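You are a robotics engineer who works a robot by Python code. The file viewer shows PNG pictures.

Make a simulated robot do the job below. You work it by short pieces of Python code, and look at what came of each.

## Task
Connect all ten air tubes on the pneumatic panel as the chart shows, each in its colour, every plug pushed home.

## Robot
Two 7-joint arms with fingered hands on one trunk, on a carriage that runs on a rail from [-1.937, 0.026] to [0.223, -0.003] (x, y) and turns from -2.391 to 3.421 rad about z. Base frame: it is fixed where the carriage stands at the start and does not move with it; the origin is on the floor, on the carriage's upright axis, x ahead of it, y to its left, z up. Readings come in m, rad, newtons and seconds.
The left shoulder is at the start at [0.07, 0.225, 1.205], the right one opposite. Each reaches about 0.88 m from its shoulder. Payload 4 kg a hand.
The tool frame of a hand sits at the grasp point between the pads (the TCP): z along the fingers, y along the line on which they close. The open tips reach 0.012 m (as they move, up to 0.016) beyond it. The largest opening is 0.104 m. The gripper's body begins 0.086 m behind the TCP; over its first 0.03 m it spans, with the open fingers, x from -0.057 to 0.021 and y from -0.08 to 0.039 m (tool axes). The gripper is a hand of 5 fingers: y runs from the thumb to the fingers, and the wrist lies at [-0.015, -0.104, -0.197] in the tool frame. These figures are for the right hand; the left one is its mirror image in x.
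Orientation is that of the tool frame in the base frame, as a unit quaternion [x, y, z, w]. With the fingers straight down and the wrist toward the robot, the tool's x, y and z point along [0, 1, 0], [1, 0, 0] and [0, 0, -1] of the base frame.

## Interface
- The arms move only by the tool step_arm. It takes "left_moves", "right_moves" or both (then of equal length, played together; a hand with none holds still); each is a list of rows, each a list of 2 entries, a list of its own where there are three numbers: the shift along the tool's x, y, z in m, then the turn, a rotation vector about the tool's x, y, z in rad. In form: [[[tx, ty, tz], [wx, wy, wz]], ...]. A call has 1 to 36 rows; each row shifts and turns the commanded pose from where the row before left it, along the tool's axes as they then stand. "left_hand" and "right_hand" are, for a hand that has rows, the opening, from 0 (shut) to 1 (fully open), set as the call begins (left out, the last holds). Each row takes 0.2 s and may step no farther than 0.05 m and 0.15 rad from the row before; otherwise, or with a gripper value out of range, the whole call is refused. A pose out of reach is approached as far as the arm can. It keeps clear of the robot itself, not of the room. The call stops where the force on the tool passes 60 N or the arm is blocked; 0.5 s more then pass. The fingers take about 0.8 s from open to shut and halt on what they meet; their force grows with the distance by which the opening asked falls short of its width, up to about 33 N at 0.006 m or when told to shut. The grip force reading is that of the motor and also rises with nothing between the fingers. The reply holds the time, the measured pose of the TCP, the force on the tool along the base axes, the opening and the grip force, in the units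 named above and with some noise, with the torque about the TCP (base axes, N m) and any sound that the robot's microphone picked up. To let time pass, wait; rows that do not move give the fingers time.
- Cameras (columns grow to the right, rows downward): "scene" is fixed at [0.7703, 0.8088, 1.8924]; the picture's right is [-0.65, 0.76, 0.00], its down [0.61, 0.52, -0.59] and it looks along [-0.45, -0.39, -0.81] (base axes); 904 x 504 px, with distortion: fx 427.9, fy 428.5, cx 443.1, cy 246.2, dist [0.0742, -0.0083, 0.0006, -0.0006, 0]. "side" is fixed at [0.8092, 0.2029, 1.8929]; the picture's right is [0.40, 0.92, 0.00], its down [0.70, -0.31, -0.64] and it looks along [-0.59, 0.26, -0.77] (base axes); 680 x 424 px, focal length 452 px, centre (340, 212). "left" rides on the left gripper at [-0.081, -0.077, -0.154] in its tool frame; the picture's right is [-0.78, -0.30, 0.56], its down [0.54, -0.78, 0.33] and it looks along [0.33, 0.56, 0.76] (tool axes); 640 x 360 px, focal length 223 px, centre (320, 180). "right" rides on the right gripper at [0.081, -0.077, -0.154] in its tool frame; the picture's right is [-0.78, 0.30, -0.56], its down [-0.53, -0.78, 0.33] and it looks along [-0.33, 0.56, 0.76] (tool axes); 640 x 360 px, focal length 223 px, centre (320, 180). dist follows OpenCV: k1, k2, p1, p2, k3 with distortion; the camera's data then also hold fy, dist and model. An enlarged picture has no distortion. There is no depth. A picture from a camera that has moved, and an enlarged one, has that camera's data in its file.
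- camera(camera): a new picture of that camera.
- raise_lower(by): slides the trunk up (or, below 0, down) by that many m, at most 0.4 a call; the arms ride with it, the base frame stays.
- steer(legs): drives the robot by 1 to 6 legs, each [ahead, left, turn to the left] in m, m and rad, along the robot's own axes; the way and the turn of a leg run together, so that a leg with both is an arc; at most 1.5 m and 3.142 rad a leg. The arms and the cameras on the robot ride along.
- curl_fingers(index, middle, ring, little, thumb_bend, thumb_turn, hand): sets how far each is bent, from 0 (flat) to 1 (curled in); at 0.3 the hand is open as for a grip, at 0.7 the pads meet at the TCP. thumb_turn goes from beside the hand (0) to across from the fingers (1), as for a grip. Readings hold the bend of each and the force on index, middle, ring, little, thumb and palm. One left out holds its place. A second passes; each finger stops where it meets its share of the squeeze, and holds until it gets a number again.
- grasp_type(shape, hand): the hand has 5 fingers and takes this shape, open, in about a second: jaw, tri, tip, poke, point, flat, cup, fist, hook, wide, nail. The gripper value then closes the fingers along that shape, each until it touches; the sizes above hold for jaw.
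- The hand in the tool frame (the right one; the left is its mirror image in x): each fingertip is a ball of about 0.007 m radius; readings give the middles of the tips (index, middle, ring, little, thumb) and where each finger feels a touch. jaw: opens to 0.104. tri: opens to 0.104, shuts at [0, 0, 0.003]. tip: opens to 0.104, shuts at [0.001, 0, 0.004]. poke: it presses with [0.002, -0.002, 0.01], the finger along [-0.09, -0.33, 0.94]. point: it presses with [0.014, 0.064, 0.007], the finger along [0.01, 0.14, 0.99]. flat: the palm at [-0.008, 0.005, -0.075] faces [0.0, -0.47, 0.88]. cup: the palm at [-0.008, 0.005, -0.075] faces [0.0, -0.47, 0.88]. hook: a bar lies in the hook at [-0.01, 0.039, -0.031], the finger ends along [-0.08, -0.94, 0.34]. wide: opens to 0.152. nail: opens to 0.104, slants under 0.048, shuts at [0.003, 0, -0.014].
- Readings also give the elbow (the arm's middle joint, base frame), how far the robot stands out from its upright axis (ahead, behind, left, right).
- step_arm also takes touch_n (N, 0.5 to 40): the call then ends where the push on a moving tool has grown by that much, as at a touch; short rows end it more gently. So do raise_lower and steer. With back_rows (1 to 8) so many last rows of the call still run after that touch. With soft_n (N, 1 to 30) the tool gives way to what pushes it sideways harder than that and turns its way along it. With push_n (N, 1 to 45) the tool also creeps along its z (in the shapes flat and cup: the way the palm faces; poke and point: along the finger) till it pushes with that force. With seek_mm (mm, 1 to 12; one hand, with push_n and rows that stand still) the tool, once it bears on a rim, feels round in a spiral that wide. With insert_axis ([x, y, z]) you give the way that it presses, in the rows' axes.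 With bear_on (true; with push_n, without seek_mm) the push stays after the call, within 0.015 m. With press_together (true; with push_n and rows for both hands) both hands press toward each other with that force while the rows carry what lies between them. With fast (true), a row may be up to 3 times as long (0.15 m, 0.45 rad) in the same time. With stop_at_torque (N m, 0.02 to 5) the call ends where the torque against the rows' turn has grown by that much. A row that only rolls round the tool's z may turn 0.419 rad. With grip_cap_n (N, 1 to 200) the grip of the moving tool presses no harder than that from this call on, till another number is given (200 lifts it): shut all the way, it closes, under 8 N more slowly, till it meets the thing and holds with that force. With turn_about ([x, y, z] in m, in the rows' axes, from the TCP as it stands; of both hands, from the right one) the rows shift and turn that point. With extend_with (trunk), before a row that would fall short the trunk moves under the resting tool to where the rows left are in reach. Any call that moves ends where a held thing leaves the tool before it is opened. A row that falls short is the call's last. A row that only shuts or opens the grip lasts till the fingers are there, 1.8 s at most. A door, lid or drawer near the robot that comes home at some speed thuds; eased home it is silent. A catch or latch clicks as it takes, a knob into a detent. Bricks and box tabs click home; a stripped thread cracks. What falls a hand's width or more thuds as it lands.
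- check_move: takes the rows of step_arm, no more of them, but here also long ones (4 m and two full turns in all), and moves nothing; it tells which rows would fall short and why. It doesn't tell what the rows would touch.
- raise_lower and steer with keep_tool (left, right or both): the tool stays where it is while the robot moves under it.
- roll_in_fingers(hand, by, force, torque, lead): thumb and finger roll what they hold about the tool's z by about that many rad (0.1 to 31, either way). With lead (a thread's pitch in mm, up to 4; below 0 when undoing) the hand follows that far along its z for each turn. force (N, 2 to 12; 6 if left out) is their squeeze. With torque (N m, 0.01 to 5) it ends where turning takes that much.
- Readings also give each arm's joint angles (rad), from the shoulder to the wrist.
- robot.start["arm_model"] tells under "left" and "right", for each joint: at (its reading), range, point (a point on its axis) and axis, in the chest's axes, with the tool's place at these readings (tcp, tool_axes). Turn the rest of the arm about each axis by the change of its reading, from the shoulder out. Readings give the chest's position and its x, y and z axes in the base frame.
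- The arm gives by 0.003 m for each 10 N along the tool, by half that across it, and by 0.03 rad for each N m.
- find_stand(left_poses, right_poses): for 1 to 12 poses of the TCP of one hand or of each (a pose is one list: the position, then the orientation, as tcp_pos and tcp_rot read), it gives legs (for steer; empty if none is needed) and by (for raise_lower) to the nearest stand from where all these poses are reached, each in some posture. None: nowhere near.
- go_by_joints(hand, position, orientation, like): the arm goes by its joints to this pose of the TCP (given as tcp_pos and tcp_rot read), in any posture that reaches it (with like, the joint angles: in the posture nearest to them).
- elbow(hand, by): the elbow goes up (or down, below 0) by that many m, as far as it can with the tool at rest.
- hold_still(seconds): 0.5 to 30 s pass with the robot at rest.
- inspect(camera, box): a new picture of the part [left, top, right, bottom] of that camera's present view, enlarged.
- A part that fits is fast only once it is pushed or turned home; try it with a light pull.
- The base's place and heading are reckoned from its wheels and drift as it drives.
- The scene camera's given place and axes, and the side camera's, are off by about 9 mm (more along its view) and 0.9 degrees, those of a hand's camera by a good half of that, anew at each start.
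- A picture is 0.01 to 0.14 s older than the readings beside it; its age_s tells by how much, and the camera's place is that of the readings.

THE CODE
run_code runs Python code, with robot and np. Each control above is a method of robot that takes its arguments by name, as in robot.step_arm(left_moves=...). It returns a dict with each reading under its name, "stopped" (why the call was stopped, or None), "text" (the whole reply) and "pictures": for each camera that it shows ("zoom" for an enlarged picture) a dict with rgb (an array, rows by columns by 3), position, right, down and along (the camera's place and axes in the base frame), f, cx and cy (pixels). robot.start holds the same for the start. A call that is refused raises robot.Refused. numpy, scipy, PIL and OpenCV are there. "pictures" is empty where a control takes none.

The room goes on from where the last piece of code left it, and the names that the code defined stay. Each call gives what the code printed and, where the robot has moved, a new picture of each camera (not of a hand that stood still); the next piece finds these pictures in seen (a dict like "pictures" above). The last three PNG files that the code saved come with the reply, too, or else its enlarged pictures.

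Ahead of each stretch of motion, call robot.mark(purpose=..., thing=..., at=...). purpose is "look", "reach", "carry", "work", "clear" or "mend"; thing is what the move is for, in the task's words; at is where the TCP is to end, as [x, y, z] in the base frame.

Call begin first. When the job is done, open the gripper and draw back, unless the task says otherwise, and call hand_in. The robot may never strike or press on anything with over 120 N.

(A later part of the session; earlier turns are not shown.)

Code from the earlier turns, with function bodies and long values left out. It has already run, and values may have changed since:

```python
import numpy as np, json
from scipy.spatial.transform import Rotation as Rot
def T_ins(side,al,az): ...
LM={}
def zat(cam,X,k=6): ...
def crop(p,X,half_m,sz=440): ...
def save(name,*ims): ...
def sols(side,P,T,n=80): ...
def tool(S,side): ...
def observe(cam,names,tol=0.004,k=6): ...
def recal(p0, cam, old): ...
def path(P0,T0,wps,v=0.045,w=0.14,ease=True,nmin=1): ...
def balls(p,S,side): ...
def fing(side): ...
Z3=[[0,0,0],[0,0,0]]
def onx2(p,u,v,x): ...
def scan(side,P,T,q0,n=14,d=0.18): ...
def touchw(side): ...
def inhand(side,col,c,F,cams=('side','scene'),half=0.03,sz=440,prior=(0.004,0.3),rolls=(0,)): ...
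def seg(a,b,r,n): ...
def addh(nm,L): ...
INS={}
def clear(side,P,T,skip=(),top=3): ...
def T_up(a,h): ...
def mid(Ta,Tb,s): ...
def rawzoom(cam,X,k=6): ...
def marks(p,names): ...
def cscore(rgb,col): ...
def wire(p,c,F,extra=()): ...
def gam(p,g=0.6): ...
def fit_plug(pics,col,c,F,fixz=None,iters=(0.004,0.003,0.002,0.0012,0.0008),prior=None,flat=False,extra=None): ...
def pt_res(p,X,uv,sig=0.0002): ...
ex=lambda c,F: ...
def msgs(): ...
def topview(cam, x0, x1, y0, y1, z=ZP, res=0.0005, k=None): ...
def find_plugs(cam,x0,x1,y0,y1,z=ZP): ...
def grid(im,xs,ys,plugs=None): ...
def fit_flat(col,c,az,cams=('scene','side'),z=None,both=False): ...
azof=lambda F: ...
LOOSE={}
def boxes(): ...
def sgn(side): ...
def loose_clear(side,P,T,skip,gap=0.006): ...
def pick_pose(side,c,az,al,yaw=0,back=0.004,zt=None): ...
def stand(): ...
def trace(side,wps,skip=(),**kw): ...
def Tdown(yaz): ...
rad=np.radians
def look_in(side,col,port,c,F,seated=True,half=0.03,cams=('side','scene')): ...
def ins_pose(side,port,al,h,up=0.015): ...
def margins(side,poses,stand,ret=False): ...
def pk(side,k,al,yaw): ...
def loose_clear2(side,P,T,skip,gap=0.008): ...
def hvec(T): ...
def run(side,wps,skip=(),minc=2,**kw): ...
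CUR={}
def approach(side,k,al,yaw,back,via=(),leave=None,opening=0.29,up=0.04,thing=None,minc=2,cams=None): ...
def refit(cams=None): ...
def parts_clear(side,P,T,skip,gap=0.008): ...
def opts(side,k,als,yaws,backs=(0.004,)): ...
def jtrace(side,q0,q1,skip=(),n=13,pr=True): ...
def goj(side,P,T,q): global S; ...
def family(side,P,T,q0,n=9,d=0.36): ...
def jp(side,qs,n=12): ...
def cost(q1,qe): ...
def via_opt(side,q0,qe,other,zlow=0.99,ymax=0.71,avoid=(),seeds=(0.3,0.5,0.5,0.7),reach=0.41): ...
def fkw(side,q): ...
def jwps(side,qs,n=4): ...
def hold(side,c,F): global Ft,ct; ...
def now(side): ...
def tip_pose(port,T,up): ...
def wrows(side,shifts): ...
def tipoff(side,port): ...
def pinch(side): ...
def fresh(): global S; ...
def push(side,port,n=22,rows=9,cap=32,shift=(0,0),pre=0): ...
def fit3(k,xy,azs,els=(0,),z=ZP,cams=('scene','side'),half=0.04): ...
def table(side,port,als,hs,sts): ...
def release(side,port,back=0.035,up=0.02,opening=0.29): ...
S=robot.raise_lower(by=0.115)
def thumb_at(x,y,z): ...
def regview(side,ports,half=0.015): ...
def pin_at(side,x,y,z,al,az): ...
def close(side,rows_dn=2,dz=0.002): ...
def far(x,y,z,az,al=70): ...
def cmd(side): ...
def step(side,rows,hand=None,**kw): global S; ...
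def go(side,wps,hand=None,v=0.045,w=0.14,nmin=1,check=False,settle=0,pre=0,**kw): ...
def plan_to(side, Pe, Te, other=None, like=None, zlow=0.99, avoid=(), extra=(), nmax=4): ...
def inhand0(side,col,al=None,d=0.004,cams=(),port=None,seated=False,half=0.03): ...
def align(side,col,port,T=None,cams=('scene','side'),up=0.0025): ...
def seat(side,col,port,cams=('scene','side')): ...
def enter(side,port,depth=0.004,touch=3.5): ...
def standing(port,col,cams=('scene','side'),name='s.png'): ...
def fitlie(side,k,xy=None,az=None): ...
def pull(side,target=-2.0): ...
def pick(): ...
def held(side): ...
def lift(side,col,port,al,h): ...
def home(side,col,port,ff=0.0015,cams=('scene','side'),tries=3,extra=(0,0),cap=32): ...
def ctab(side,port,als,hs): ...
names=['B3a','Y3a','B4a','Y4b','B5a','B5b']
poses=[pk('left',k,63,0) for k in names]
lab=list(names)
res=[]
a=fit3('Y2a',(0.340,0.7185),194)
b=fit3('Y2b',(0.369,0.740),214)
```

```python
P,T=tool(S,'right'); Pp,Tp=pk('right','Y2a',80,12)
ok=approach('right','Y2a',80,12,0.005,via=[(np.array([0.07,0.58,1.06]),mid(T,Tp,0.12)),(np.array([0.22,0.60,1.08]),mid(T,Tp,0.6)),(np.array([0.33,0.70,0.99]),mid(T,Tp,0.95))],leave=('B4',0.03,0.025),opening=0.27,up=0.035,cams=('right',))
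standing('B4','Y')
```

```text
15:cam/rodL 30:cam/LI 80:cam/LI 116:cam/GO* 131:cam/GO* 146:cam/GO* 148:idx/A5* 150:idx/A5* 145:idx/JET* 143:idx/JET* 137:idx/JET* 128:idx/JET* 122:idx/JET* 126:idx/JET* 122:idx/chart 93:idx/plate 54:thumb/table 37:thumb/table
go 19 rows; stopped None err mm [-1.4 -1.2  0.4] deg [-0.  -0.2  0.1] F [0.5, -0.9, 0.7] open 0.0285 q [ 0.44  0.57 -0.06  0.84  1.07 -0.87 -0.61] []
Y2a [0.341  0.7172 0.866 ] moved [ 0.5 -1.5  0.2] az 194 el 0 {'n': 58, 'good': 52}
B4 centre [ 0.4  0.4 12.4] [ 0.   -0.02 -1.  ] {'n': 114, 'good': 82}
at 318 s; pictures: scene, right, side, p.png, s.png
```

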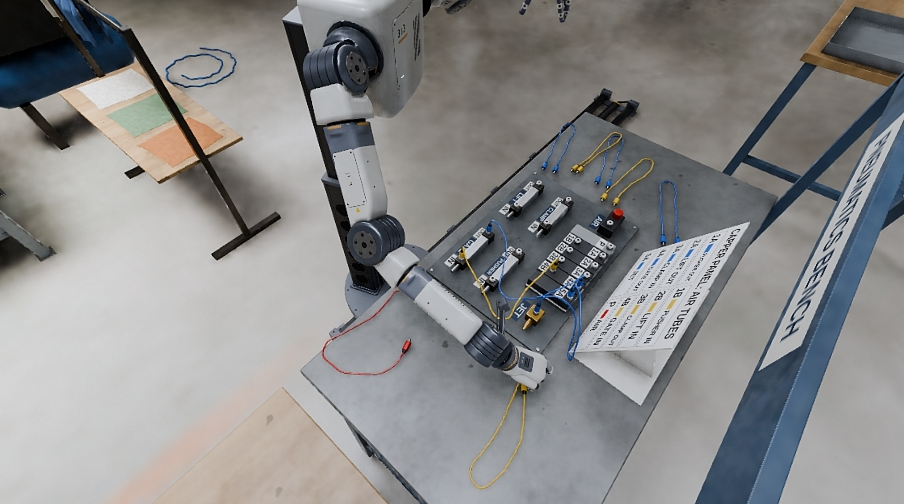

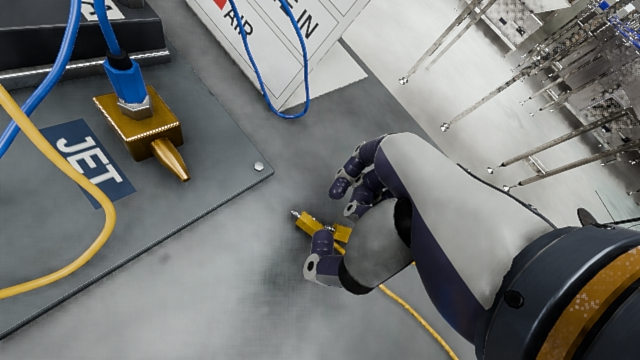

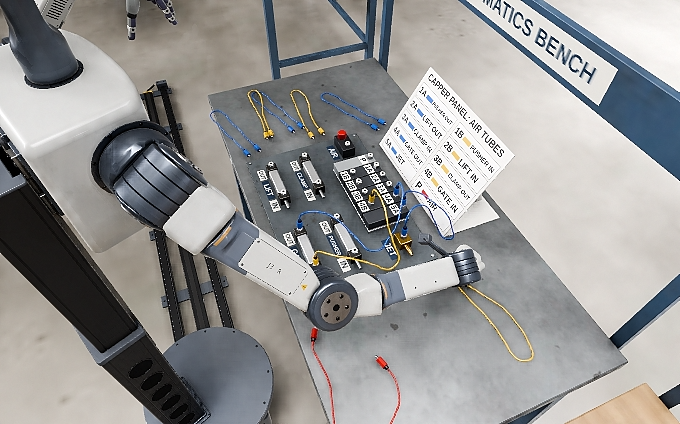

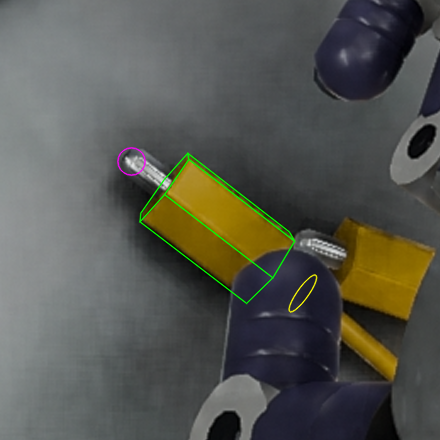

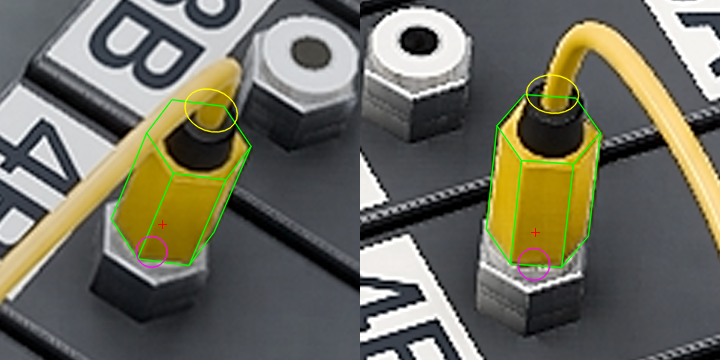

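```python
CUR['back']=0.004
ok=pick() and lift('right','Y','PI',74,150)
c,F=inhand0('right','Y',80,0.004)
P,T=tool(S,'right'); Pe,Te=ins_pose('right','PI',74,150,0.045)
print(np.degrees(Rot.from_matrix(Te@T.T).as_rotvec()))
w=[(P+[0.0,-0.02,0.10],mid(T,Te,0.1)),(np.array([0.31,0.58,1.04]),mid(T,Te,0.6)),(np.array([0.23,0.51,1.01]),mid(T,Te,0.95)),(Pe,Te)]
print(go('right',w+[ins_pose('right','PI',74,150,0.012)],check=True)); trace('right',w)
for q,e in sols('right',Pe,Te,200): print(np.round(q,2),np.round(e,2))
```

```text
go 4 rows; stopped None err mm [1.2 0.5 0.7] deg [-0.  -0.2 -0.1] F [0.2, -0.2, -0.9] open 0.0285 q [ 0.48  0.53 -0.05  0.68  1.11 -0.81 -0.75] []
P [0.3453 0.7184 0.853 ] tips [0.3361 0.739  0.867  0.355  0.6989 0.868 ] touch [[0.3382, 0.737, 0.8599], None, None, None, [0.3593, 0.6976, 0.8611]]
[0.3, -0.9, 3.3]
{'opening': 0.0116, 'finger_force': 5.2, 'finger forces': [6.8, 0.1, 0.1, 0.1, 6.3, 0.0], 'bend': [0.74, 0.98, 0.99, 1.0, 0.5, 1.0], 'touch': [[0.0031, 0.008, -0.0125], None, None, None, [0.0016, -0.0091, -0.0142]], 'wrist_force': [1.1, -0.1, 3.1], 'wrist_torque': [0.01, 0.04, 0.03]} tips [0.0035, 0.0121, -0.0148] [0.003, -0.014, -0.0162] stopped None
P [0.3453 0.7184 0.8526] tips [0.3392 0.7289 0.8678 0.3512 0.7057 0.8691] touch [[0.341, 0.7252, 0.8654], None, None, None, [0.35, 0.7106, 0.8669]]
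{'opening': 0.0089, 'finger_force': 5.4, 'finger forces': [6.3, 0.1, 0.1, 0.0, 6.1, 0.0], 'bend': [0.74, 1.0, 1.0, 1.0, 0.5, 1.0], 'touch': [[0.0043, 0.0058, -0.0149], None, None, None, [0.0014, -0.0088, -0.0129]], 'wrist_force': [0.6, -0.6, -0.5], 'wrist_torque': [-0.01, 0.01, 0.01]} tips [0.0022, 0.01, -0.0143] [0.0015, -0.0139, -0.0149] stopped None
alpha 80 a_y 0.12 ahead 6.0 mm ct [ 0.0074 -0.0013 -0.0114] axis [-0.94 -0.33 -0.  ] {'n': 56, 'good': 49}
[99.0769 -3.3228 97.8551]
(['right hand would fall short: row 19, 20, 21 (row 19: joint 7 at its end (1 is at the shoulder); short by 0.008 m and 0.017 rad; another posture of the arm reaches the last pose; with extend_with the robot looks for a place from which the rows are in reach)'], 21)
55:thumb/table 102:thumb/table 125:thumb/table 131:idx/JET* 132:idx/JET* 134:idx/JET* 136:idx/JET* 140:idx/JET* 144:idx/JET* 149:idx/JET* 155:idx/JET* 160:idx/JET* 155:idx/PI 146:idx/PI 133:cam/table 114:idx/GI* 95:idx/GI* 76:idx/GI* 48:idx/GI* 36:thumb/PI
[ 1.1   0.94 -2.28  1.29 -2.62 -1.07  2.14] [0.49 0.41 1.31]
[ 0.06  0.77 -0.42  1.29 -0.84  1.19 -0.21] [0.51 0.26 1.17]
[ 0.43  1.   -1.17  1.29 -0.24  1.01 -0.54] [0.53 0.32 1.24]
[ 1.22  0.06  2.52  1.29  1.94  1.96 -1.31] [0.23 0.45 1.29]
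[ 0.11  0.83 -0.55  1.29  2.42 -1.14  2.88] [0.52 0.27 1.18]
at 323 s; pictures: scene, right, side, p.png
```

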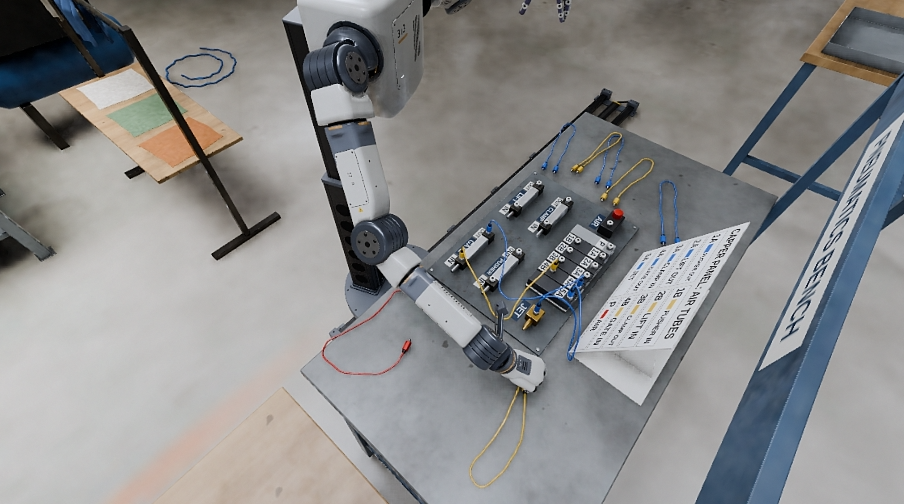

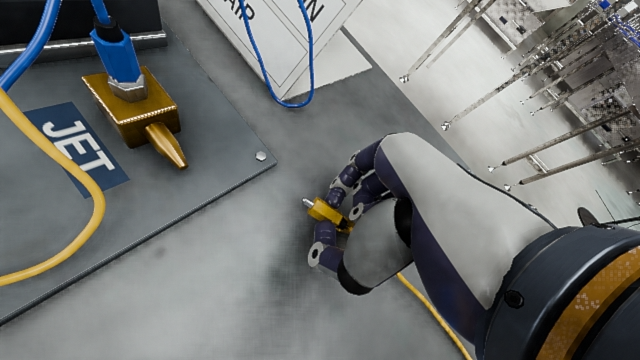

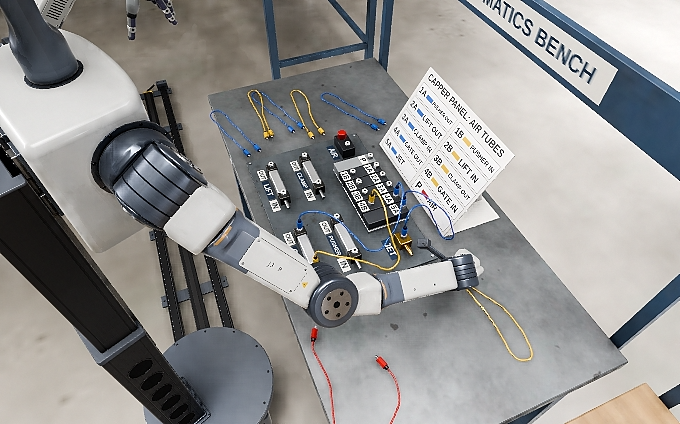

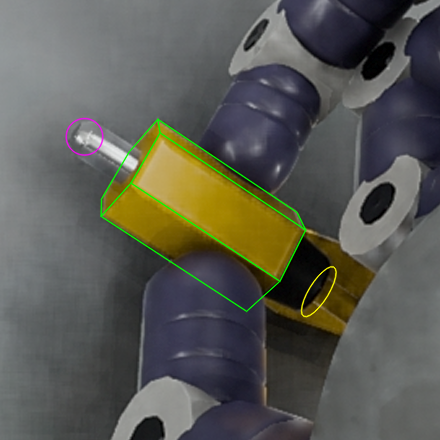

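```python
w=plan_to('right',Pe,Te,other=np.array([0.37,0.74,0.866]),like=[0.2,0.85,-0.7,1.29,-0.6,1.1,-0.35],zlow=1.0,avoid=[(LM['JET'],0.10),(LM['GI'],0.09)],extra=[ins_pose('right','PI',74,150,0.012)])
if w: print([np.round(p,2).tolist() for p,_ in w]); trace('right',w,('PI',))
```

```text
end [ 0.19  0.9  -0.73  1.29 -0.57  1.08 -0.35]
1.723 [-0.56  1.68 -0.12  2.27  0.65 -0.56  0.85]
  path (0.35 0.72 0.88|24) (0.44 0.72 0.92|67) (0.48 0.70 0.97|120) (0.48 0.68 1.02|167) (0.43 0.64 1.05|194) (0.37 0.57 1.05|184) (0.31 0.46 1.05|151)
  path (0.31 0.46 1.05|151) (0.31 0.53 1.05|167) (0.30 0.57 1.05|151) (0.29 0.59 1.03|133) (0.26 0.59 1.01|114) (0.22 0.56 0.99|73) (0.18 0.52 0.96|36)
(24, np.float64(0.5164543565112292), np.float64(0.922030690750099)) (36, np.float64(0.28898994391697164), np.float64(2.2443760150634327))
(['every row is in reach'], 35)
[[0.47, 0.71, 0.95], [0.48, 0.68, 1.02], [0.4, 0.61, 1.05], [0.31, 0.46, 1.05], [0.31, 0.56, 1.05], [0.29, 0.59, 1.03], [0.24, 0.58, 1.0], [0.18, 0.52, 0.96]]
30:thumb/table 46:thumb/table 66:thumb/table 89:thumb/table 122:thumb/table 159:thumb/table 178:thumb/table 192:thumb/table 199:thumb/table 192:idx/JET* 183:idx/JET* 178:idx/rodP 163:idx/GI* 151:idx/GI* 155:idx/GI* 165:idx/GI* 171:idx/cylP 163:idx/JET* 158:idx/JET* 153:idx/JET* 147:idx/JET* 141:idx/JET* 135:idx/JET* 131:idx/JET* 126:idx/JET* 120:idx/JET* 114:idx/JET* 106:thumb/JET* 95:idx/cylP 82:cam/table 68:cam/table 56:cam/table 44:cam/table 40:cam/table
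at 323 s; pictures: scene, side
```

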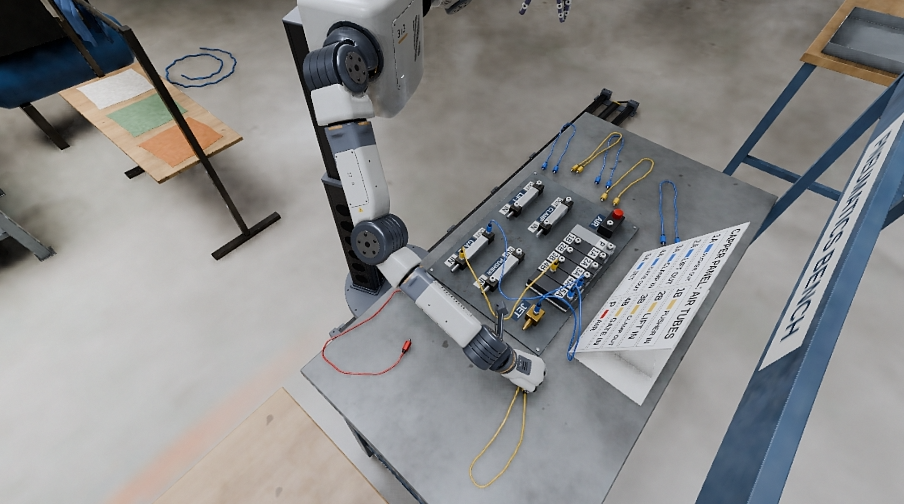

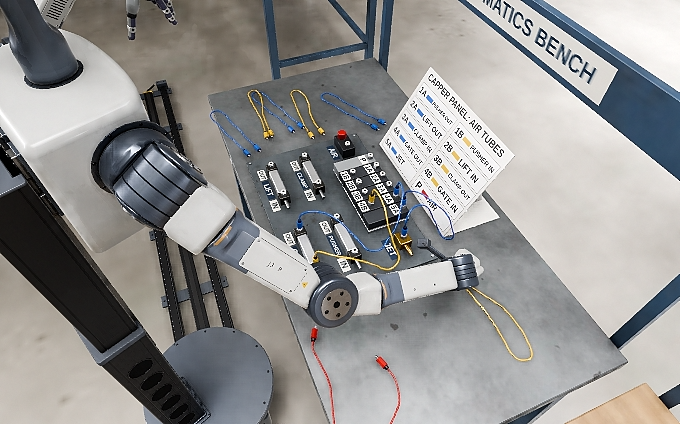

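```python
def longrows(side,wps):
    P_,T_=cmd(side); rows=[]
    for p_,t_ in wps: rows.append([(T_.T@(p_-P_)).tolist(),Rot.from_matrix(T_.T@t_).as_rotvec().tolist()]); P_,T_=p_,t_
    return rows
def reach_ok(side,wps,after=(),probe=0.45,v=0.045):
    P,T=cmd(side); rows=path(P,T,wps,v)
    if len(rows)>30: rows=longrows(side,wps)
    P_,T_=wps[-1]
    for p_,t_ in after: rows.append([(T_.T@(p_-P_)).tolist(),Rot.from_matrix(T_.T@t_).as_rotvec().tolist()]); P_,T_=p_,t_
    if probe: rows+=[[[0,0,0],[0,0,probe]],[[0,0,0],[0,0,-2*probe]]]
    t=robot.check_move(**{side+'_moves':rows[:36]})['text']; return t.startswith('every'),t.split('\n')[0]
def smart(side,vias,Pe,Te,after=(),skip=(),minc=10,pre=(),long=False,probe=0.45,mags=(0,0.3,0.55,0.8)):
    # vias: (position, share of the turn); tries bulges of the turn until the rows are in reach
    T0=pre[-1][1] if pre else cmd(side)[1]; rv=Rot.from_matrix(T0.T@Te).as_rotvec(); a=np.linalg.norm(rv)
    ways=[rv,rv*(a-2*np.pi)/a] if a>2.2 else [rv]
    if long: ways=ways[::-1]
    for m in mags:
        for r in ways:
            for ang in (np.arange(6)*np.pi/3 if m else [0]):
                w=list(pre)+[(np.array(p,float),T0@Rot.from_rotvec(r*s).as_matrix()@Rot.from_rotvec(np.array([np.cos(ang),np.sin(ang),0])*m*np.sin(np.pi*s)).as_matrix()) for p,s in vias]+[(Pe,Te)]
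                P,T=cmd(side); cl=99
                for sh,rw in path(P,T,w): P=P+T@sh; T=T@Rot.from_rotvec(rw).as_matrix(); cl=min(cl,clear(side,P,T,skip,1)[0][0])
                if cl<minc: continue
                ok,t=reach_ok(side,w,after,probe)
                if ok: print('path: turn %.2f bulge %.2f at %d, clearance %d'%(np.linalg.norm(r),m,np.degrees(ang),cl)); return w
                if m==0: print(t[:150])
    print('NO PATH')
P,T=tool(S,'right')
w=smart('right',[(P+[0.005,-0.02,0.10],0.1),((0.34,0.61,1.04),0.45),((0.29,0.53,1.04),0.75),((0.22,0.51,1.0),0.96)],Pe,Te,after=[ins_pose('right','PI',74,150,0.012)],skip=('PI',))
if w: trace('right',w,('PI',))
```

```text
right hand would fall short: row 19, 20, 21, 22, 23 (row 19: joint 7 at its end (1 is at the shoulder); short by 0.02 m and 0.035 rad; another posture
path: turn 3.85 bulge 0.00 at 0, clearance 40
49:idx/table 88:idx/table 113:idx/table 122:idx/table 130:idx/table 136:idx/table 141:idx/table 145:idx/table 148:idx/table 150:idx/table 149:idx/table 147:idx/table 144:idx/table 142:idx/table 140:idx/table 138:idx/table 138:idx/table 138:idx/table 139:idx/table 139:idx/rodP 136:idx/rodP 133:idx/rodP 128:idx/rodP 117:idx/GI* 101:idx/GI* 84:idx/GI* 66:idx/GI* 46:idx/GI* 40:cam/table
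at 323 s; pictures: scene, side
```

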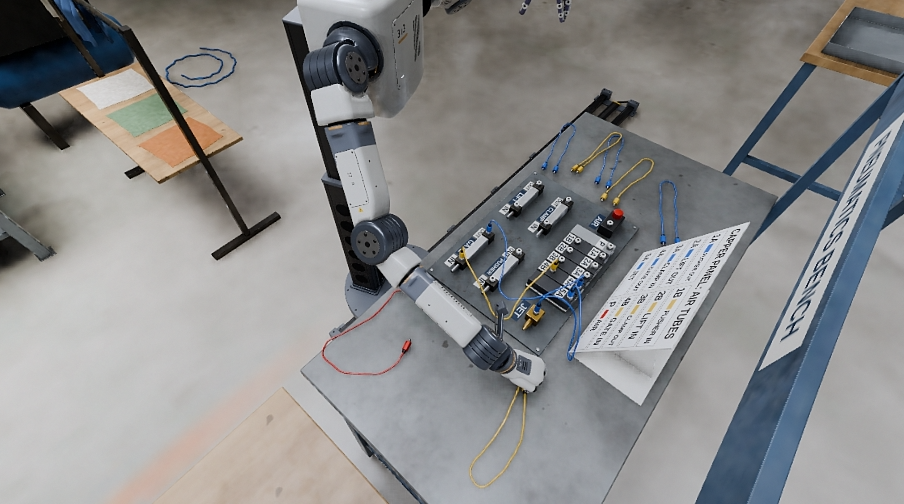

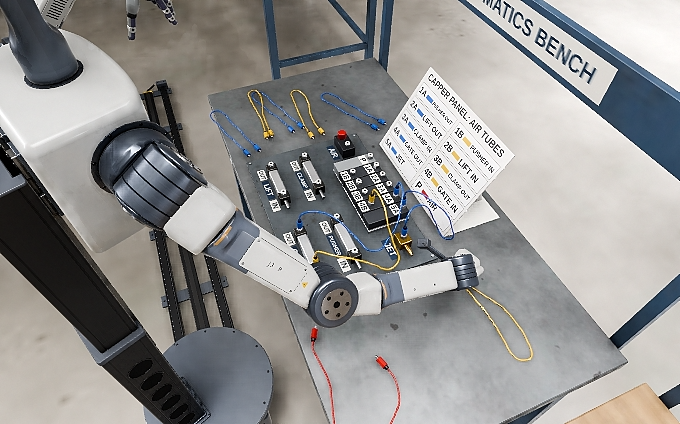

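```python
def smart(side,vias,Pe,Te,after=(),skip=(),minc=10,pre=(),long=False,probe=0.45,mags=(0,0.3,0.55,0.8)):
    T0=pre[-1][1] if pre else cmd(side)[1]; rv=Rot.from_matrix(T0.T@Te).as_rotvec(); a=np.linalg.norm(rv)
    ways=[rv,rv*(a-2*np.pi)/a] if a>2.2 else [rv]
    if long: ways=ways[::-1]
    trials=sorted([(np.linalg.norm(r)+m*0.8-(1.5 if long and i==0 else 0),i,m) for i,r in enumerate(ways) for m in mags])
    for _,i,m in trials:
        r=ways[i]
        for ang in (np.arange(6)*np.pi/3 if m else [0]):
            w=list(pre)+[(np.array(p,float),T0@Rot.from_rotvec(r*s).as_matrix()@Rot.from_rotvec(np.array([np.cos(ang),np.sin(ang),0])*m*np.sin(np.pi*s)).as_matrix()) for p,s in vias]+[(Pe,Te)]
            P,T=cmd(side); cl=99
            for sh,rw in path(P,T,w): P=P+T@sh; T=T@Rot.from_rotvec(rw).as_matrix(); cl=min(cl,clear(side,P,T,skip,1)[0][0])
            if cl<minc:
                if m==0: print('clearance',cl)
                continue
            ok,t=reach_ok(side,w,after,probe)
            if ok: print('path: turn %.2f bulge %.2f at %d, clearance %d'%(np.linalg.norm(r),m,np.degrees(ang),cl)); return w
            if m==0: print(t[:150])
    print('NO PATH')
w=smart('right',[(P+[0.005,-0.02,0.10],0.1),((0.34,0.61,1.04),0.45),((0.29,0.53,1.04),0.75),((0.22,0.51,1.0),0.96)],Pe,Te,after=[ins_pose('right','PI',74,150,0.012)],skip=('PI',))
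if w: trace('right',w,('PI',))
```

```text
right hand would fall short: row 19, 20, 21, 22, 23 (row 19: joint 7 at its end (1 is at the shoulder); short by 0.02 m and 0.035 rad; another posture
path: turn 2.43 bulge 0.30 at 300, clearance 40
55:thumb/table 102:thumb/table 127:thumb/table 135:idx/JET* 138:idx/JET* 142:idx/JET* 145:idx/JET* 148:idx/JET* 151:idx/JET* 155:idx/JET* 161:idx/JET* 155:cam/table 142:cam/table 129:cam/table 121:cam/table 110:cam/table 92:idx/GI* 70:idx/GI* 47:idx/GI* 40:cam/table
at 323 s; pictures: scene, side
```

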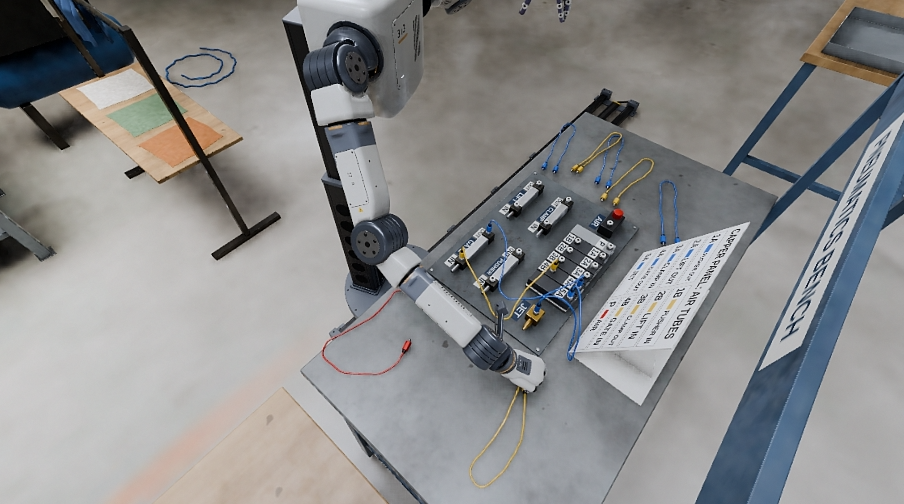

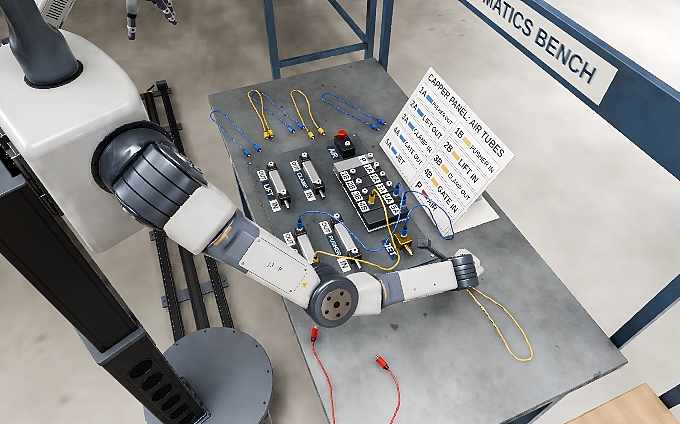

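```python
go('right',w,hand=0,grip_cap_n=24,settle=1); fing('right')
c,F=inhand0('right','Y',cams=('scene','side'),port='PI')
X=LM['PI']+[0.02,0,0.02]; save('t.png',*[crop(zat(k,X,3),X,0.13,600) for k in('scene','side')])
```

```text
go 21 rows; stopped None err mm [ 0.  -0.6 -0.4] deg [-0.   0.2 -0.2] F [-0.5, -0.7, -0.4] open 0.0069 q [ 0.31  0.97 -0.97  1.3  -0.38  1.03 -0.46] []
{'opening': 0.0069, 'finger_force': 10.7, 'finger forces': [12.0, 0.0, 0.0, 0.0, 12.0, 0.0], 'bend': [0.75, 1.0, 1.0, 1.0, 0.5, 1.0], 'touch': [[0.0042, 0.0059, -0.0147], None, None, None, [0.0021, -0.0078, -0.0143]], 'wrist_force': [-0.5, -0.7, -0.4], 'wrist_torque': [0.01, 0.06, 0.01]} tips [0.0045, 0.0099, -0.0146] [0.0017, -0.0134, -0.0144] stopped None
alpha 82 a_y 0.01 ahead 3.3 mm ct [ 0.006  -0.0014 -0.0112] axis [ 0.11 -0.08 -0.99] {'n': 90, 'good': 53}
   centre [-1.3  1.2 40.4] tip [ 1.2 -0.7 18.6] pinch [ 0.9  0.3 44.1]
at 328 s; pictures: scene, right, side, p.png, t.png
```

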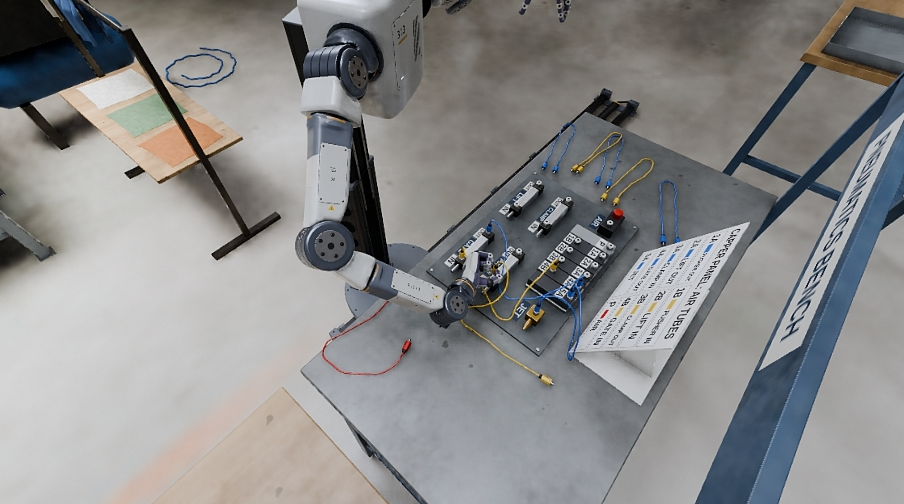

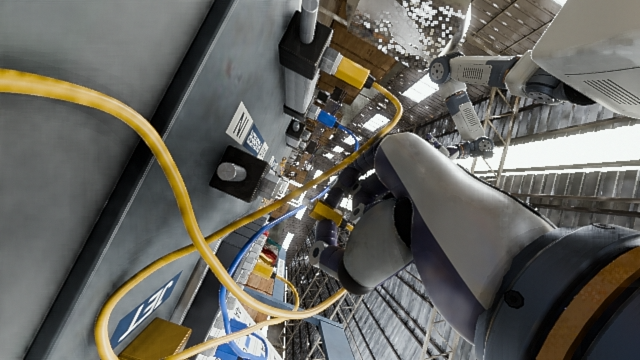

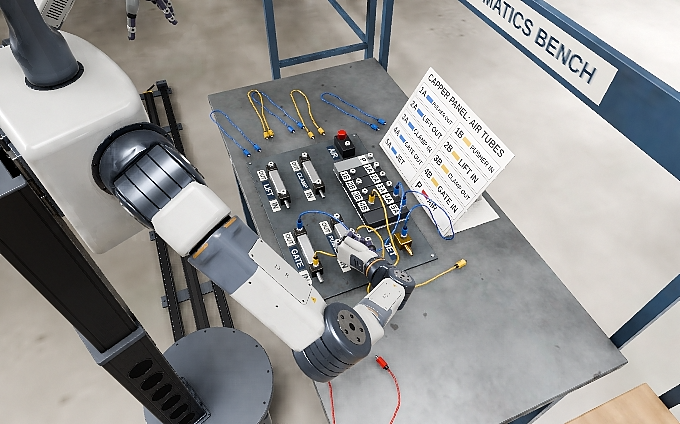

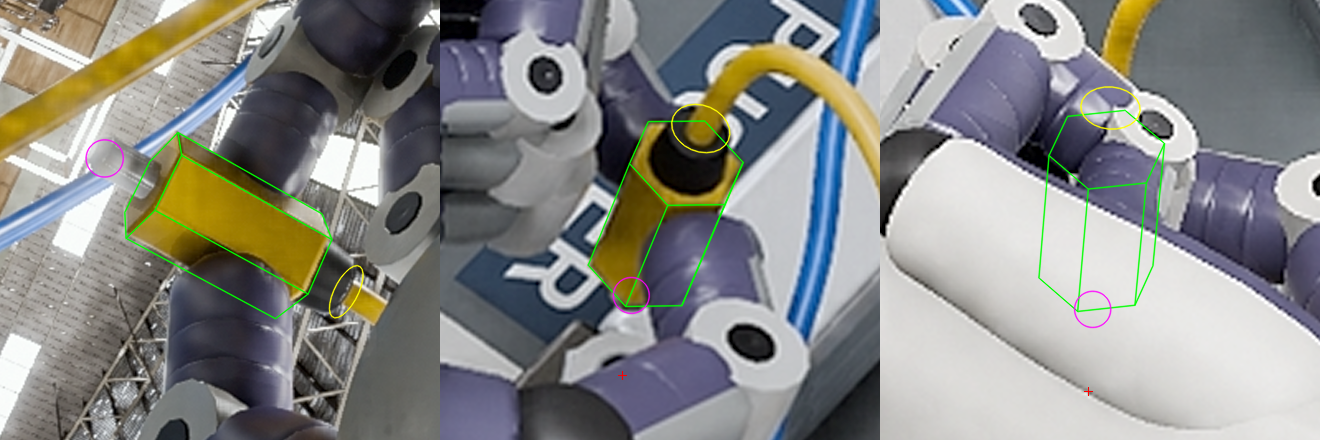

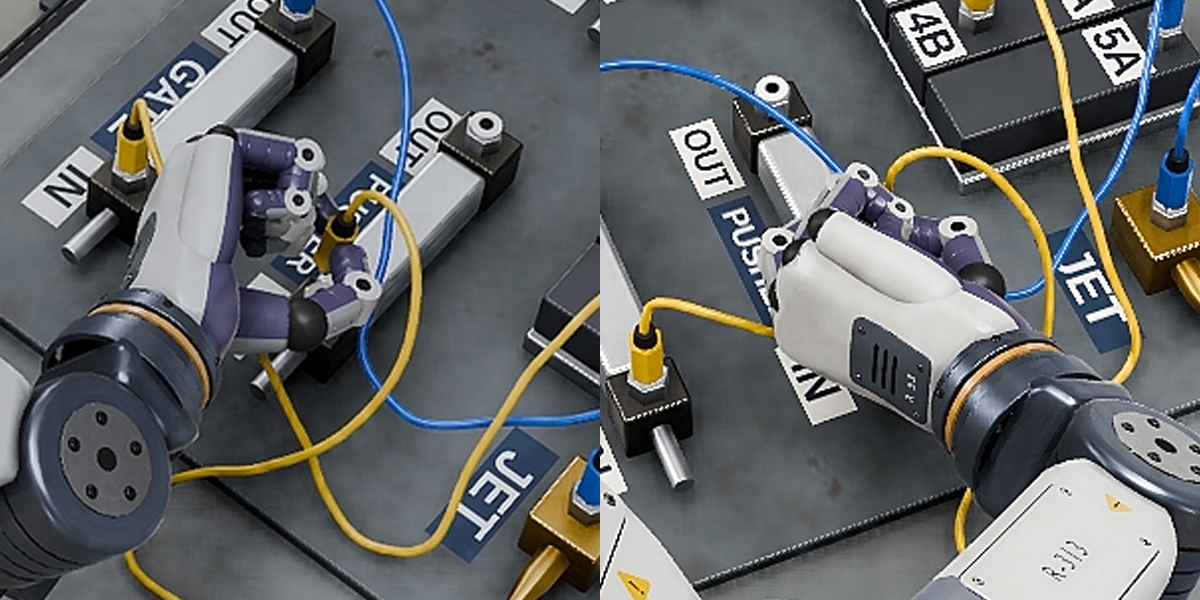

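```python
c,F=align('right','Y','PI',cams=('scene',),up=0.003)
ok=seat('right','Y','PI',cams=('scene',))
```

```text
go 5 rows; stopped None err mm [-0.8 -0.3  0.5] deg [-0.   0.1 -0.1] F [0.2, -0.9, -0.7] open 0.0069 q [ 0.31  0.93 -0.97  1.24 -0.38  1.05 -0.48] []
alpha 90 a_y -0.10 ahead 2.7 mm ct [ 0.0058 -0.0024 -0.0123] axis [ 0.28 -0.06 -0.96] {'n': 78, 'good': 40}
   centre [-2.1  1.8 25.8] tip [4.2 0.6 4.7] pinch [-1.2  0.6 29. ]
enter touch tip [ 2.8  1.1 -0.7] F [0.9, 0.3, -0.2] [14.4, 0.0, 0.0, 0.0, 14.2, 0.0]
alpha 86 a_y -0.05 ahead 2.8 mm ct [ 0.0057 -0.0015 -0.0117] axis [ 0.21 -0.07 -0.98] {'n': 90, 'good': 55}
   centre [-4.4  1.8 20.4] tip [ 0.2  0.3 -1.1] pinch [-2.9  2.  23.6]
NOT IN
at 331 s; pictures: scene, right, side, p.png
```

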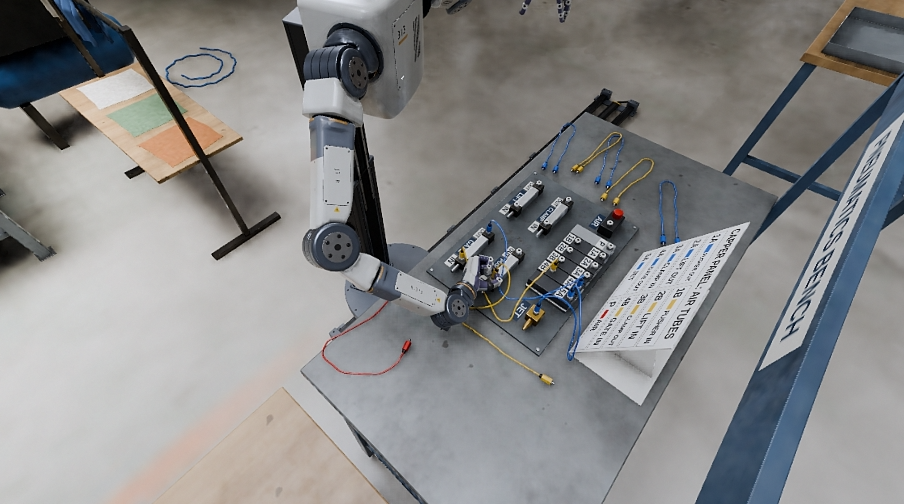

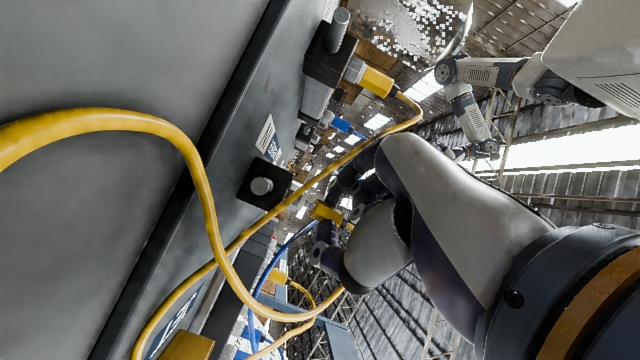

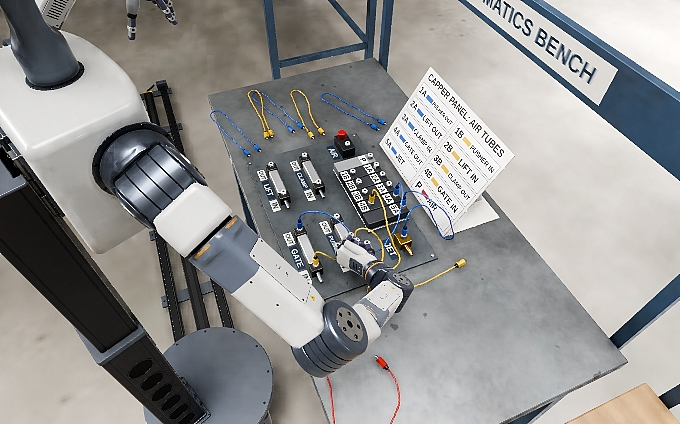

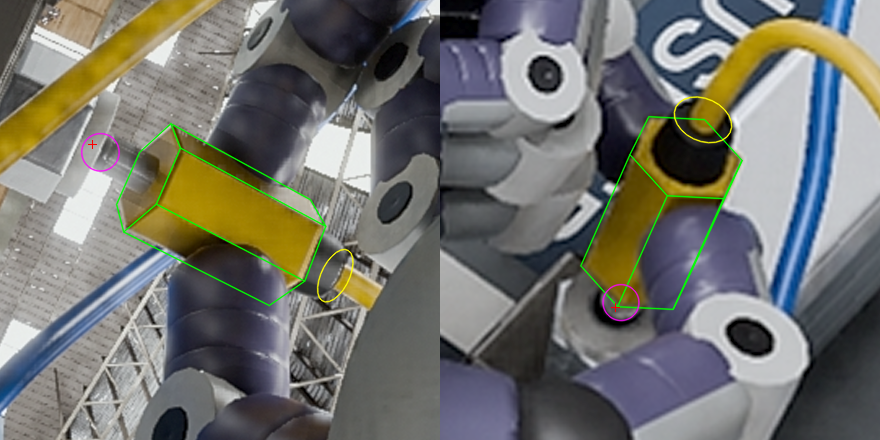

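```python
def upright(side,col,port,cams,gain=0.85,n=4.5):
    c,F=now(side); s=np.r_[-(c-F[:,2]*((c-pinch(side))@F[:,2])-LM[port])[:2],0]*gain; P,T=tool(S,side); m=max(2,int(np.ceil(np.linalg.norm(s)/0.0018)))
    step(side,[Z3]+wrows(side,[s/m]*m)+[Z3]*2,push_n=n,insert_axis=(T.T@[0,0,-1.]).tolist()); print('upright',np.round(s*1e3,1),S['stopped'],S[side+'_wrist_force'])
    return inhand0(side,col,cams=cams,port=port,seated=True)
c,F=upright('right','Y','PI',('scene',),0.8)
```

```text
upright [ 4.  -1.6  0. ] None [-0.7, -0.9, 2.8]
alpha 83 a_y -0.06 ahead 2.2 mm ct [ 0.0046 -0.0023 -0.0125] axis [ 0.16 -0.02 -0.99] {'n': 81, 'good': 41}
   centre [-2.8 -0.2 19.3] tip [ 0.7 -0.7 -2.4] pinch [-1.9 -2.  21.7]
at 333 s; pictures: scene, side, p.png
```

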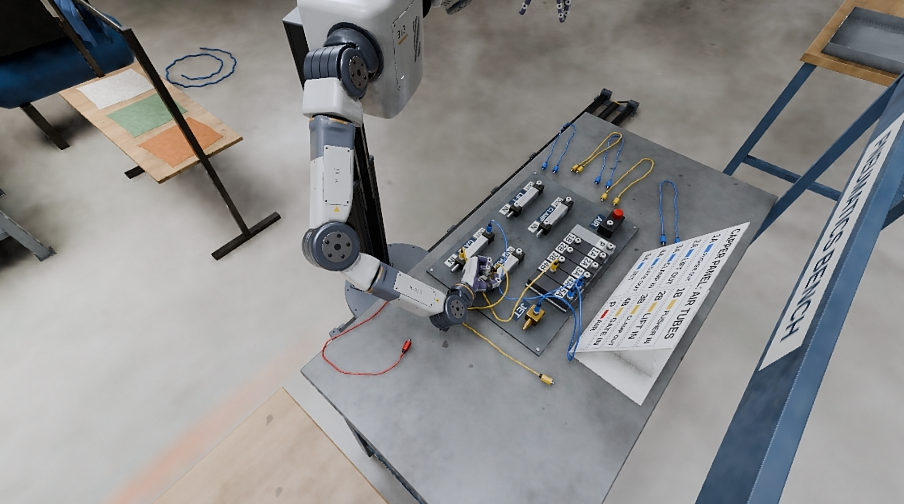

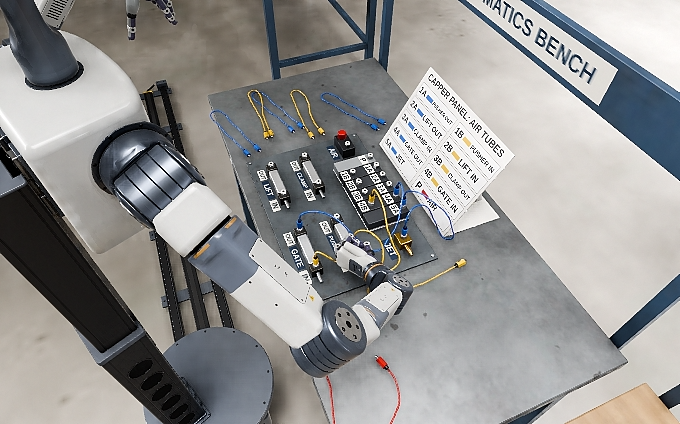

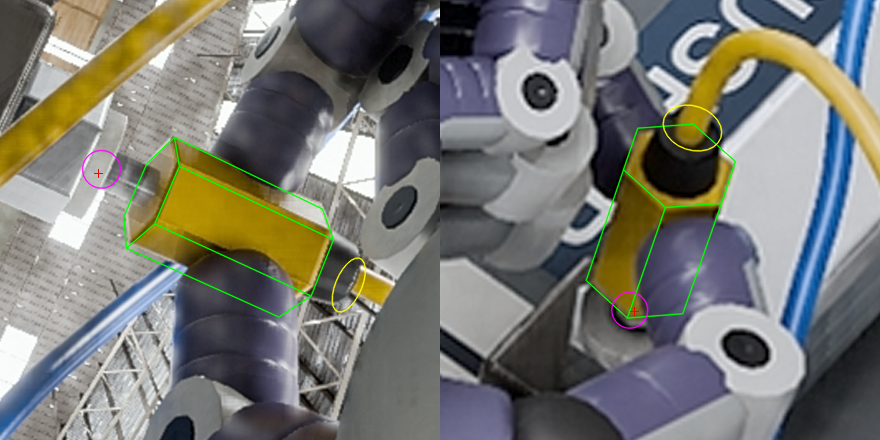

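```python
sn=home('right','Y','PI',ff=0.001,extra=np.array([0.002,0.0]),cams=('scene',)); print(sn)
if sn: pull('right'); INS['PI']='Y'; LOOSE.pop('Y2a',None); c,F=inhand0('right','Y',cams=('scene',),port='PI',seated=True)
```

```text
push None [-2.7, -4.1, 21.0] [29.5, 0.1, 0.0, 0.0, 29.5, 0.0] 0.0052 pinch off [-2.1 -3.5 19.7] []
alpha 81 a_y -0.18 ahead 1.6 mm ct [ 0.0015 -0.0014 -0.0132] axis [ 0.18  0.09 -0.98] {'n': 87, 'good': 51}
   centre [-3.3 -1.9 17.9] tip [ 0.7  0.1 -3.6] pinch [-2.1 -3.5 19.7]
lean [-0.188 -0.094]
push None [-5.7, -7.8, 23.1] [32.4, 0.1, 0.1, 0.0, 27.5, 0.0] 0.0052 pinch off [-1.9 -1.9 17.9] []
alpha 78 a_y -0.14 ahead 2.2 mm ct [ 0.0022  0.0007 -0.0142] axis [ 0.12  0.07 -0.99] {'n': 73, 'good': 42}
   centre [-2.6 -2.7 15.5] tip [ 0.1 -1.1 -6.2] pinch [-1.9 -1.9 17.9]
lean [-0.122 -0.076]
push None [-4.9, -5.4, 21.6] [34.0, 0.1, 0.1, 0.0, 27.5, 0.1] 0.0052 pinch off [ 2.3 -1.  13. ] ['heard: snap']
alpha 75 a_y -0.01 ahead 0.6 mm ct [ 0.0006 -0.0002 -0.013 ] axis [ 0.   -0.01 -1.  ] {'n': 67, 'good': 48}
   centre [ 0.2 -0.6 12.4] tip [ 0.3 -0.7 -9.6] pinch [ 2.3 -1.  13. ]
True
pull [-4.9 -5.4 21.6] [-5.2 -2.6  6.9] [-4.1, -0.9, -2.5] k 1633 pinch rose 2.0
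alpha 78 a_y -0.07 ahead 2.0 mm ct [ 0.0033  0.0002 -0.0122] axis [ 0.08  0.02 -1.  ] {'n': 67, 'good': 38}
   centre [-0.6 -0.9 12.9] tip [ 1.3 -0.4 -9.1] pinch [ 1.6 -1.8 15. ]
at 339 s; pictures: scene, right, side, p.png
```

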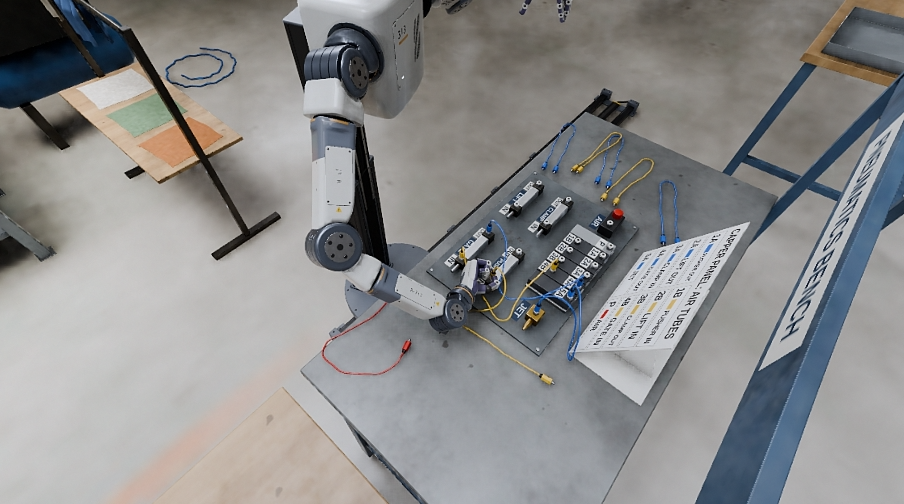

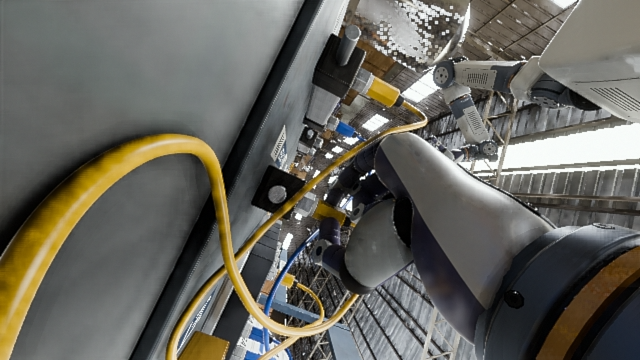

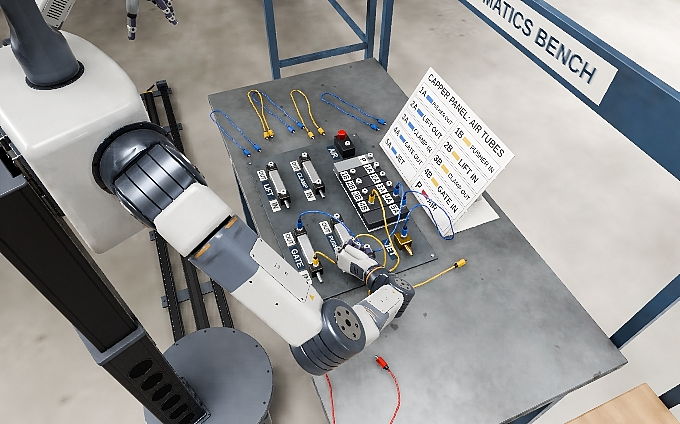

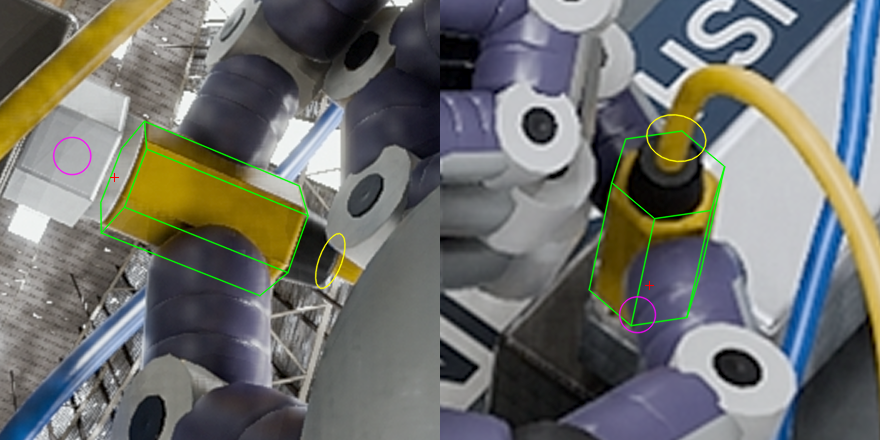

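```python
P,T=tool(S,'right'); h_=hvec(T)
w=[(P-h_*0.03+[0,0,0.02],T),(P-h_*0.07+[0,0,0.10],T),(np.array([0.30,0.43,1.10]),T_ins('right',rad(55),rad(125)))]
robot.mark(purpose='clear',thing='plug in PUSHER IN',at=w[-1][0].round(3).tolist())
ok=run('right',w,skip=('PI*',),hand=0.27,pre=2,v=0.035)
standing('PI','Y')
print(S['robot x, y, heading'],S['left_tcp_pos'])
```

```text
18:cam/table 33:idx/GI* 56:idx/GI* 83:idx/GI* 104:idx/GI* 125:idx/GI* 145:idx/GI* 163:idx/GI* 169:idx/GI*
go 11 rows; stopped None err mm [3.4 1.  3.2] deg [ 0.4  0.  -0.1] F [-0.6, 0.1, -1.1] open 0.0285 q [-0.    1.88 -1.04  2.2   0.64  0.56 -0.9 ] []
PI centre [-0.2  0.  12.3] [ 0.02  0.   -1.  ] {'n': 118, 'good': 87}
[0.1238, -0.0022, 1.932] [-0.3999, 0.1986, 1.2963]
at 344 s; pictures: scene, right, side, s.png
```

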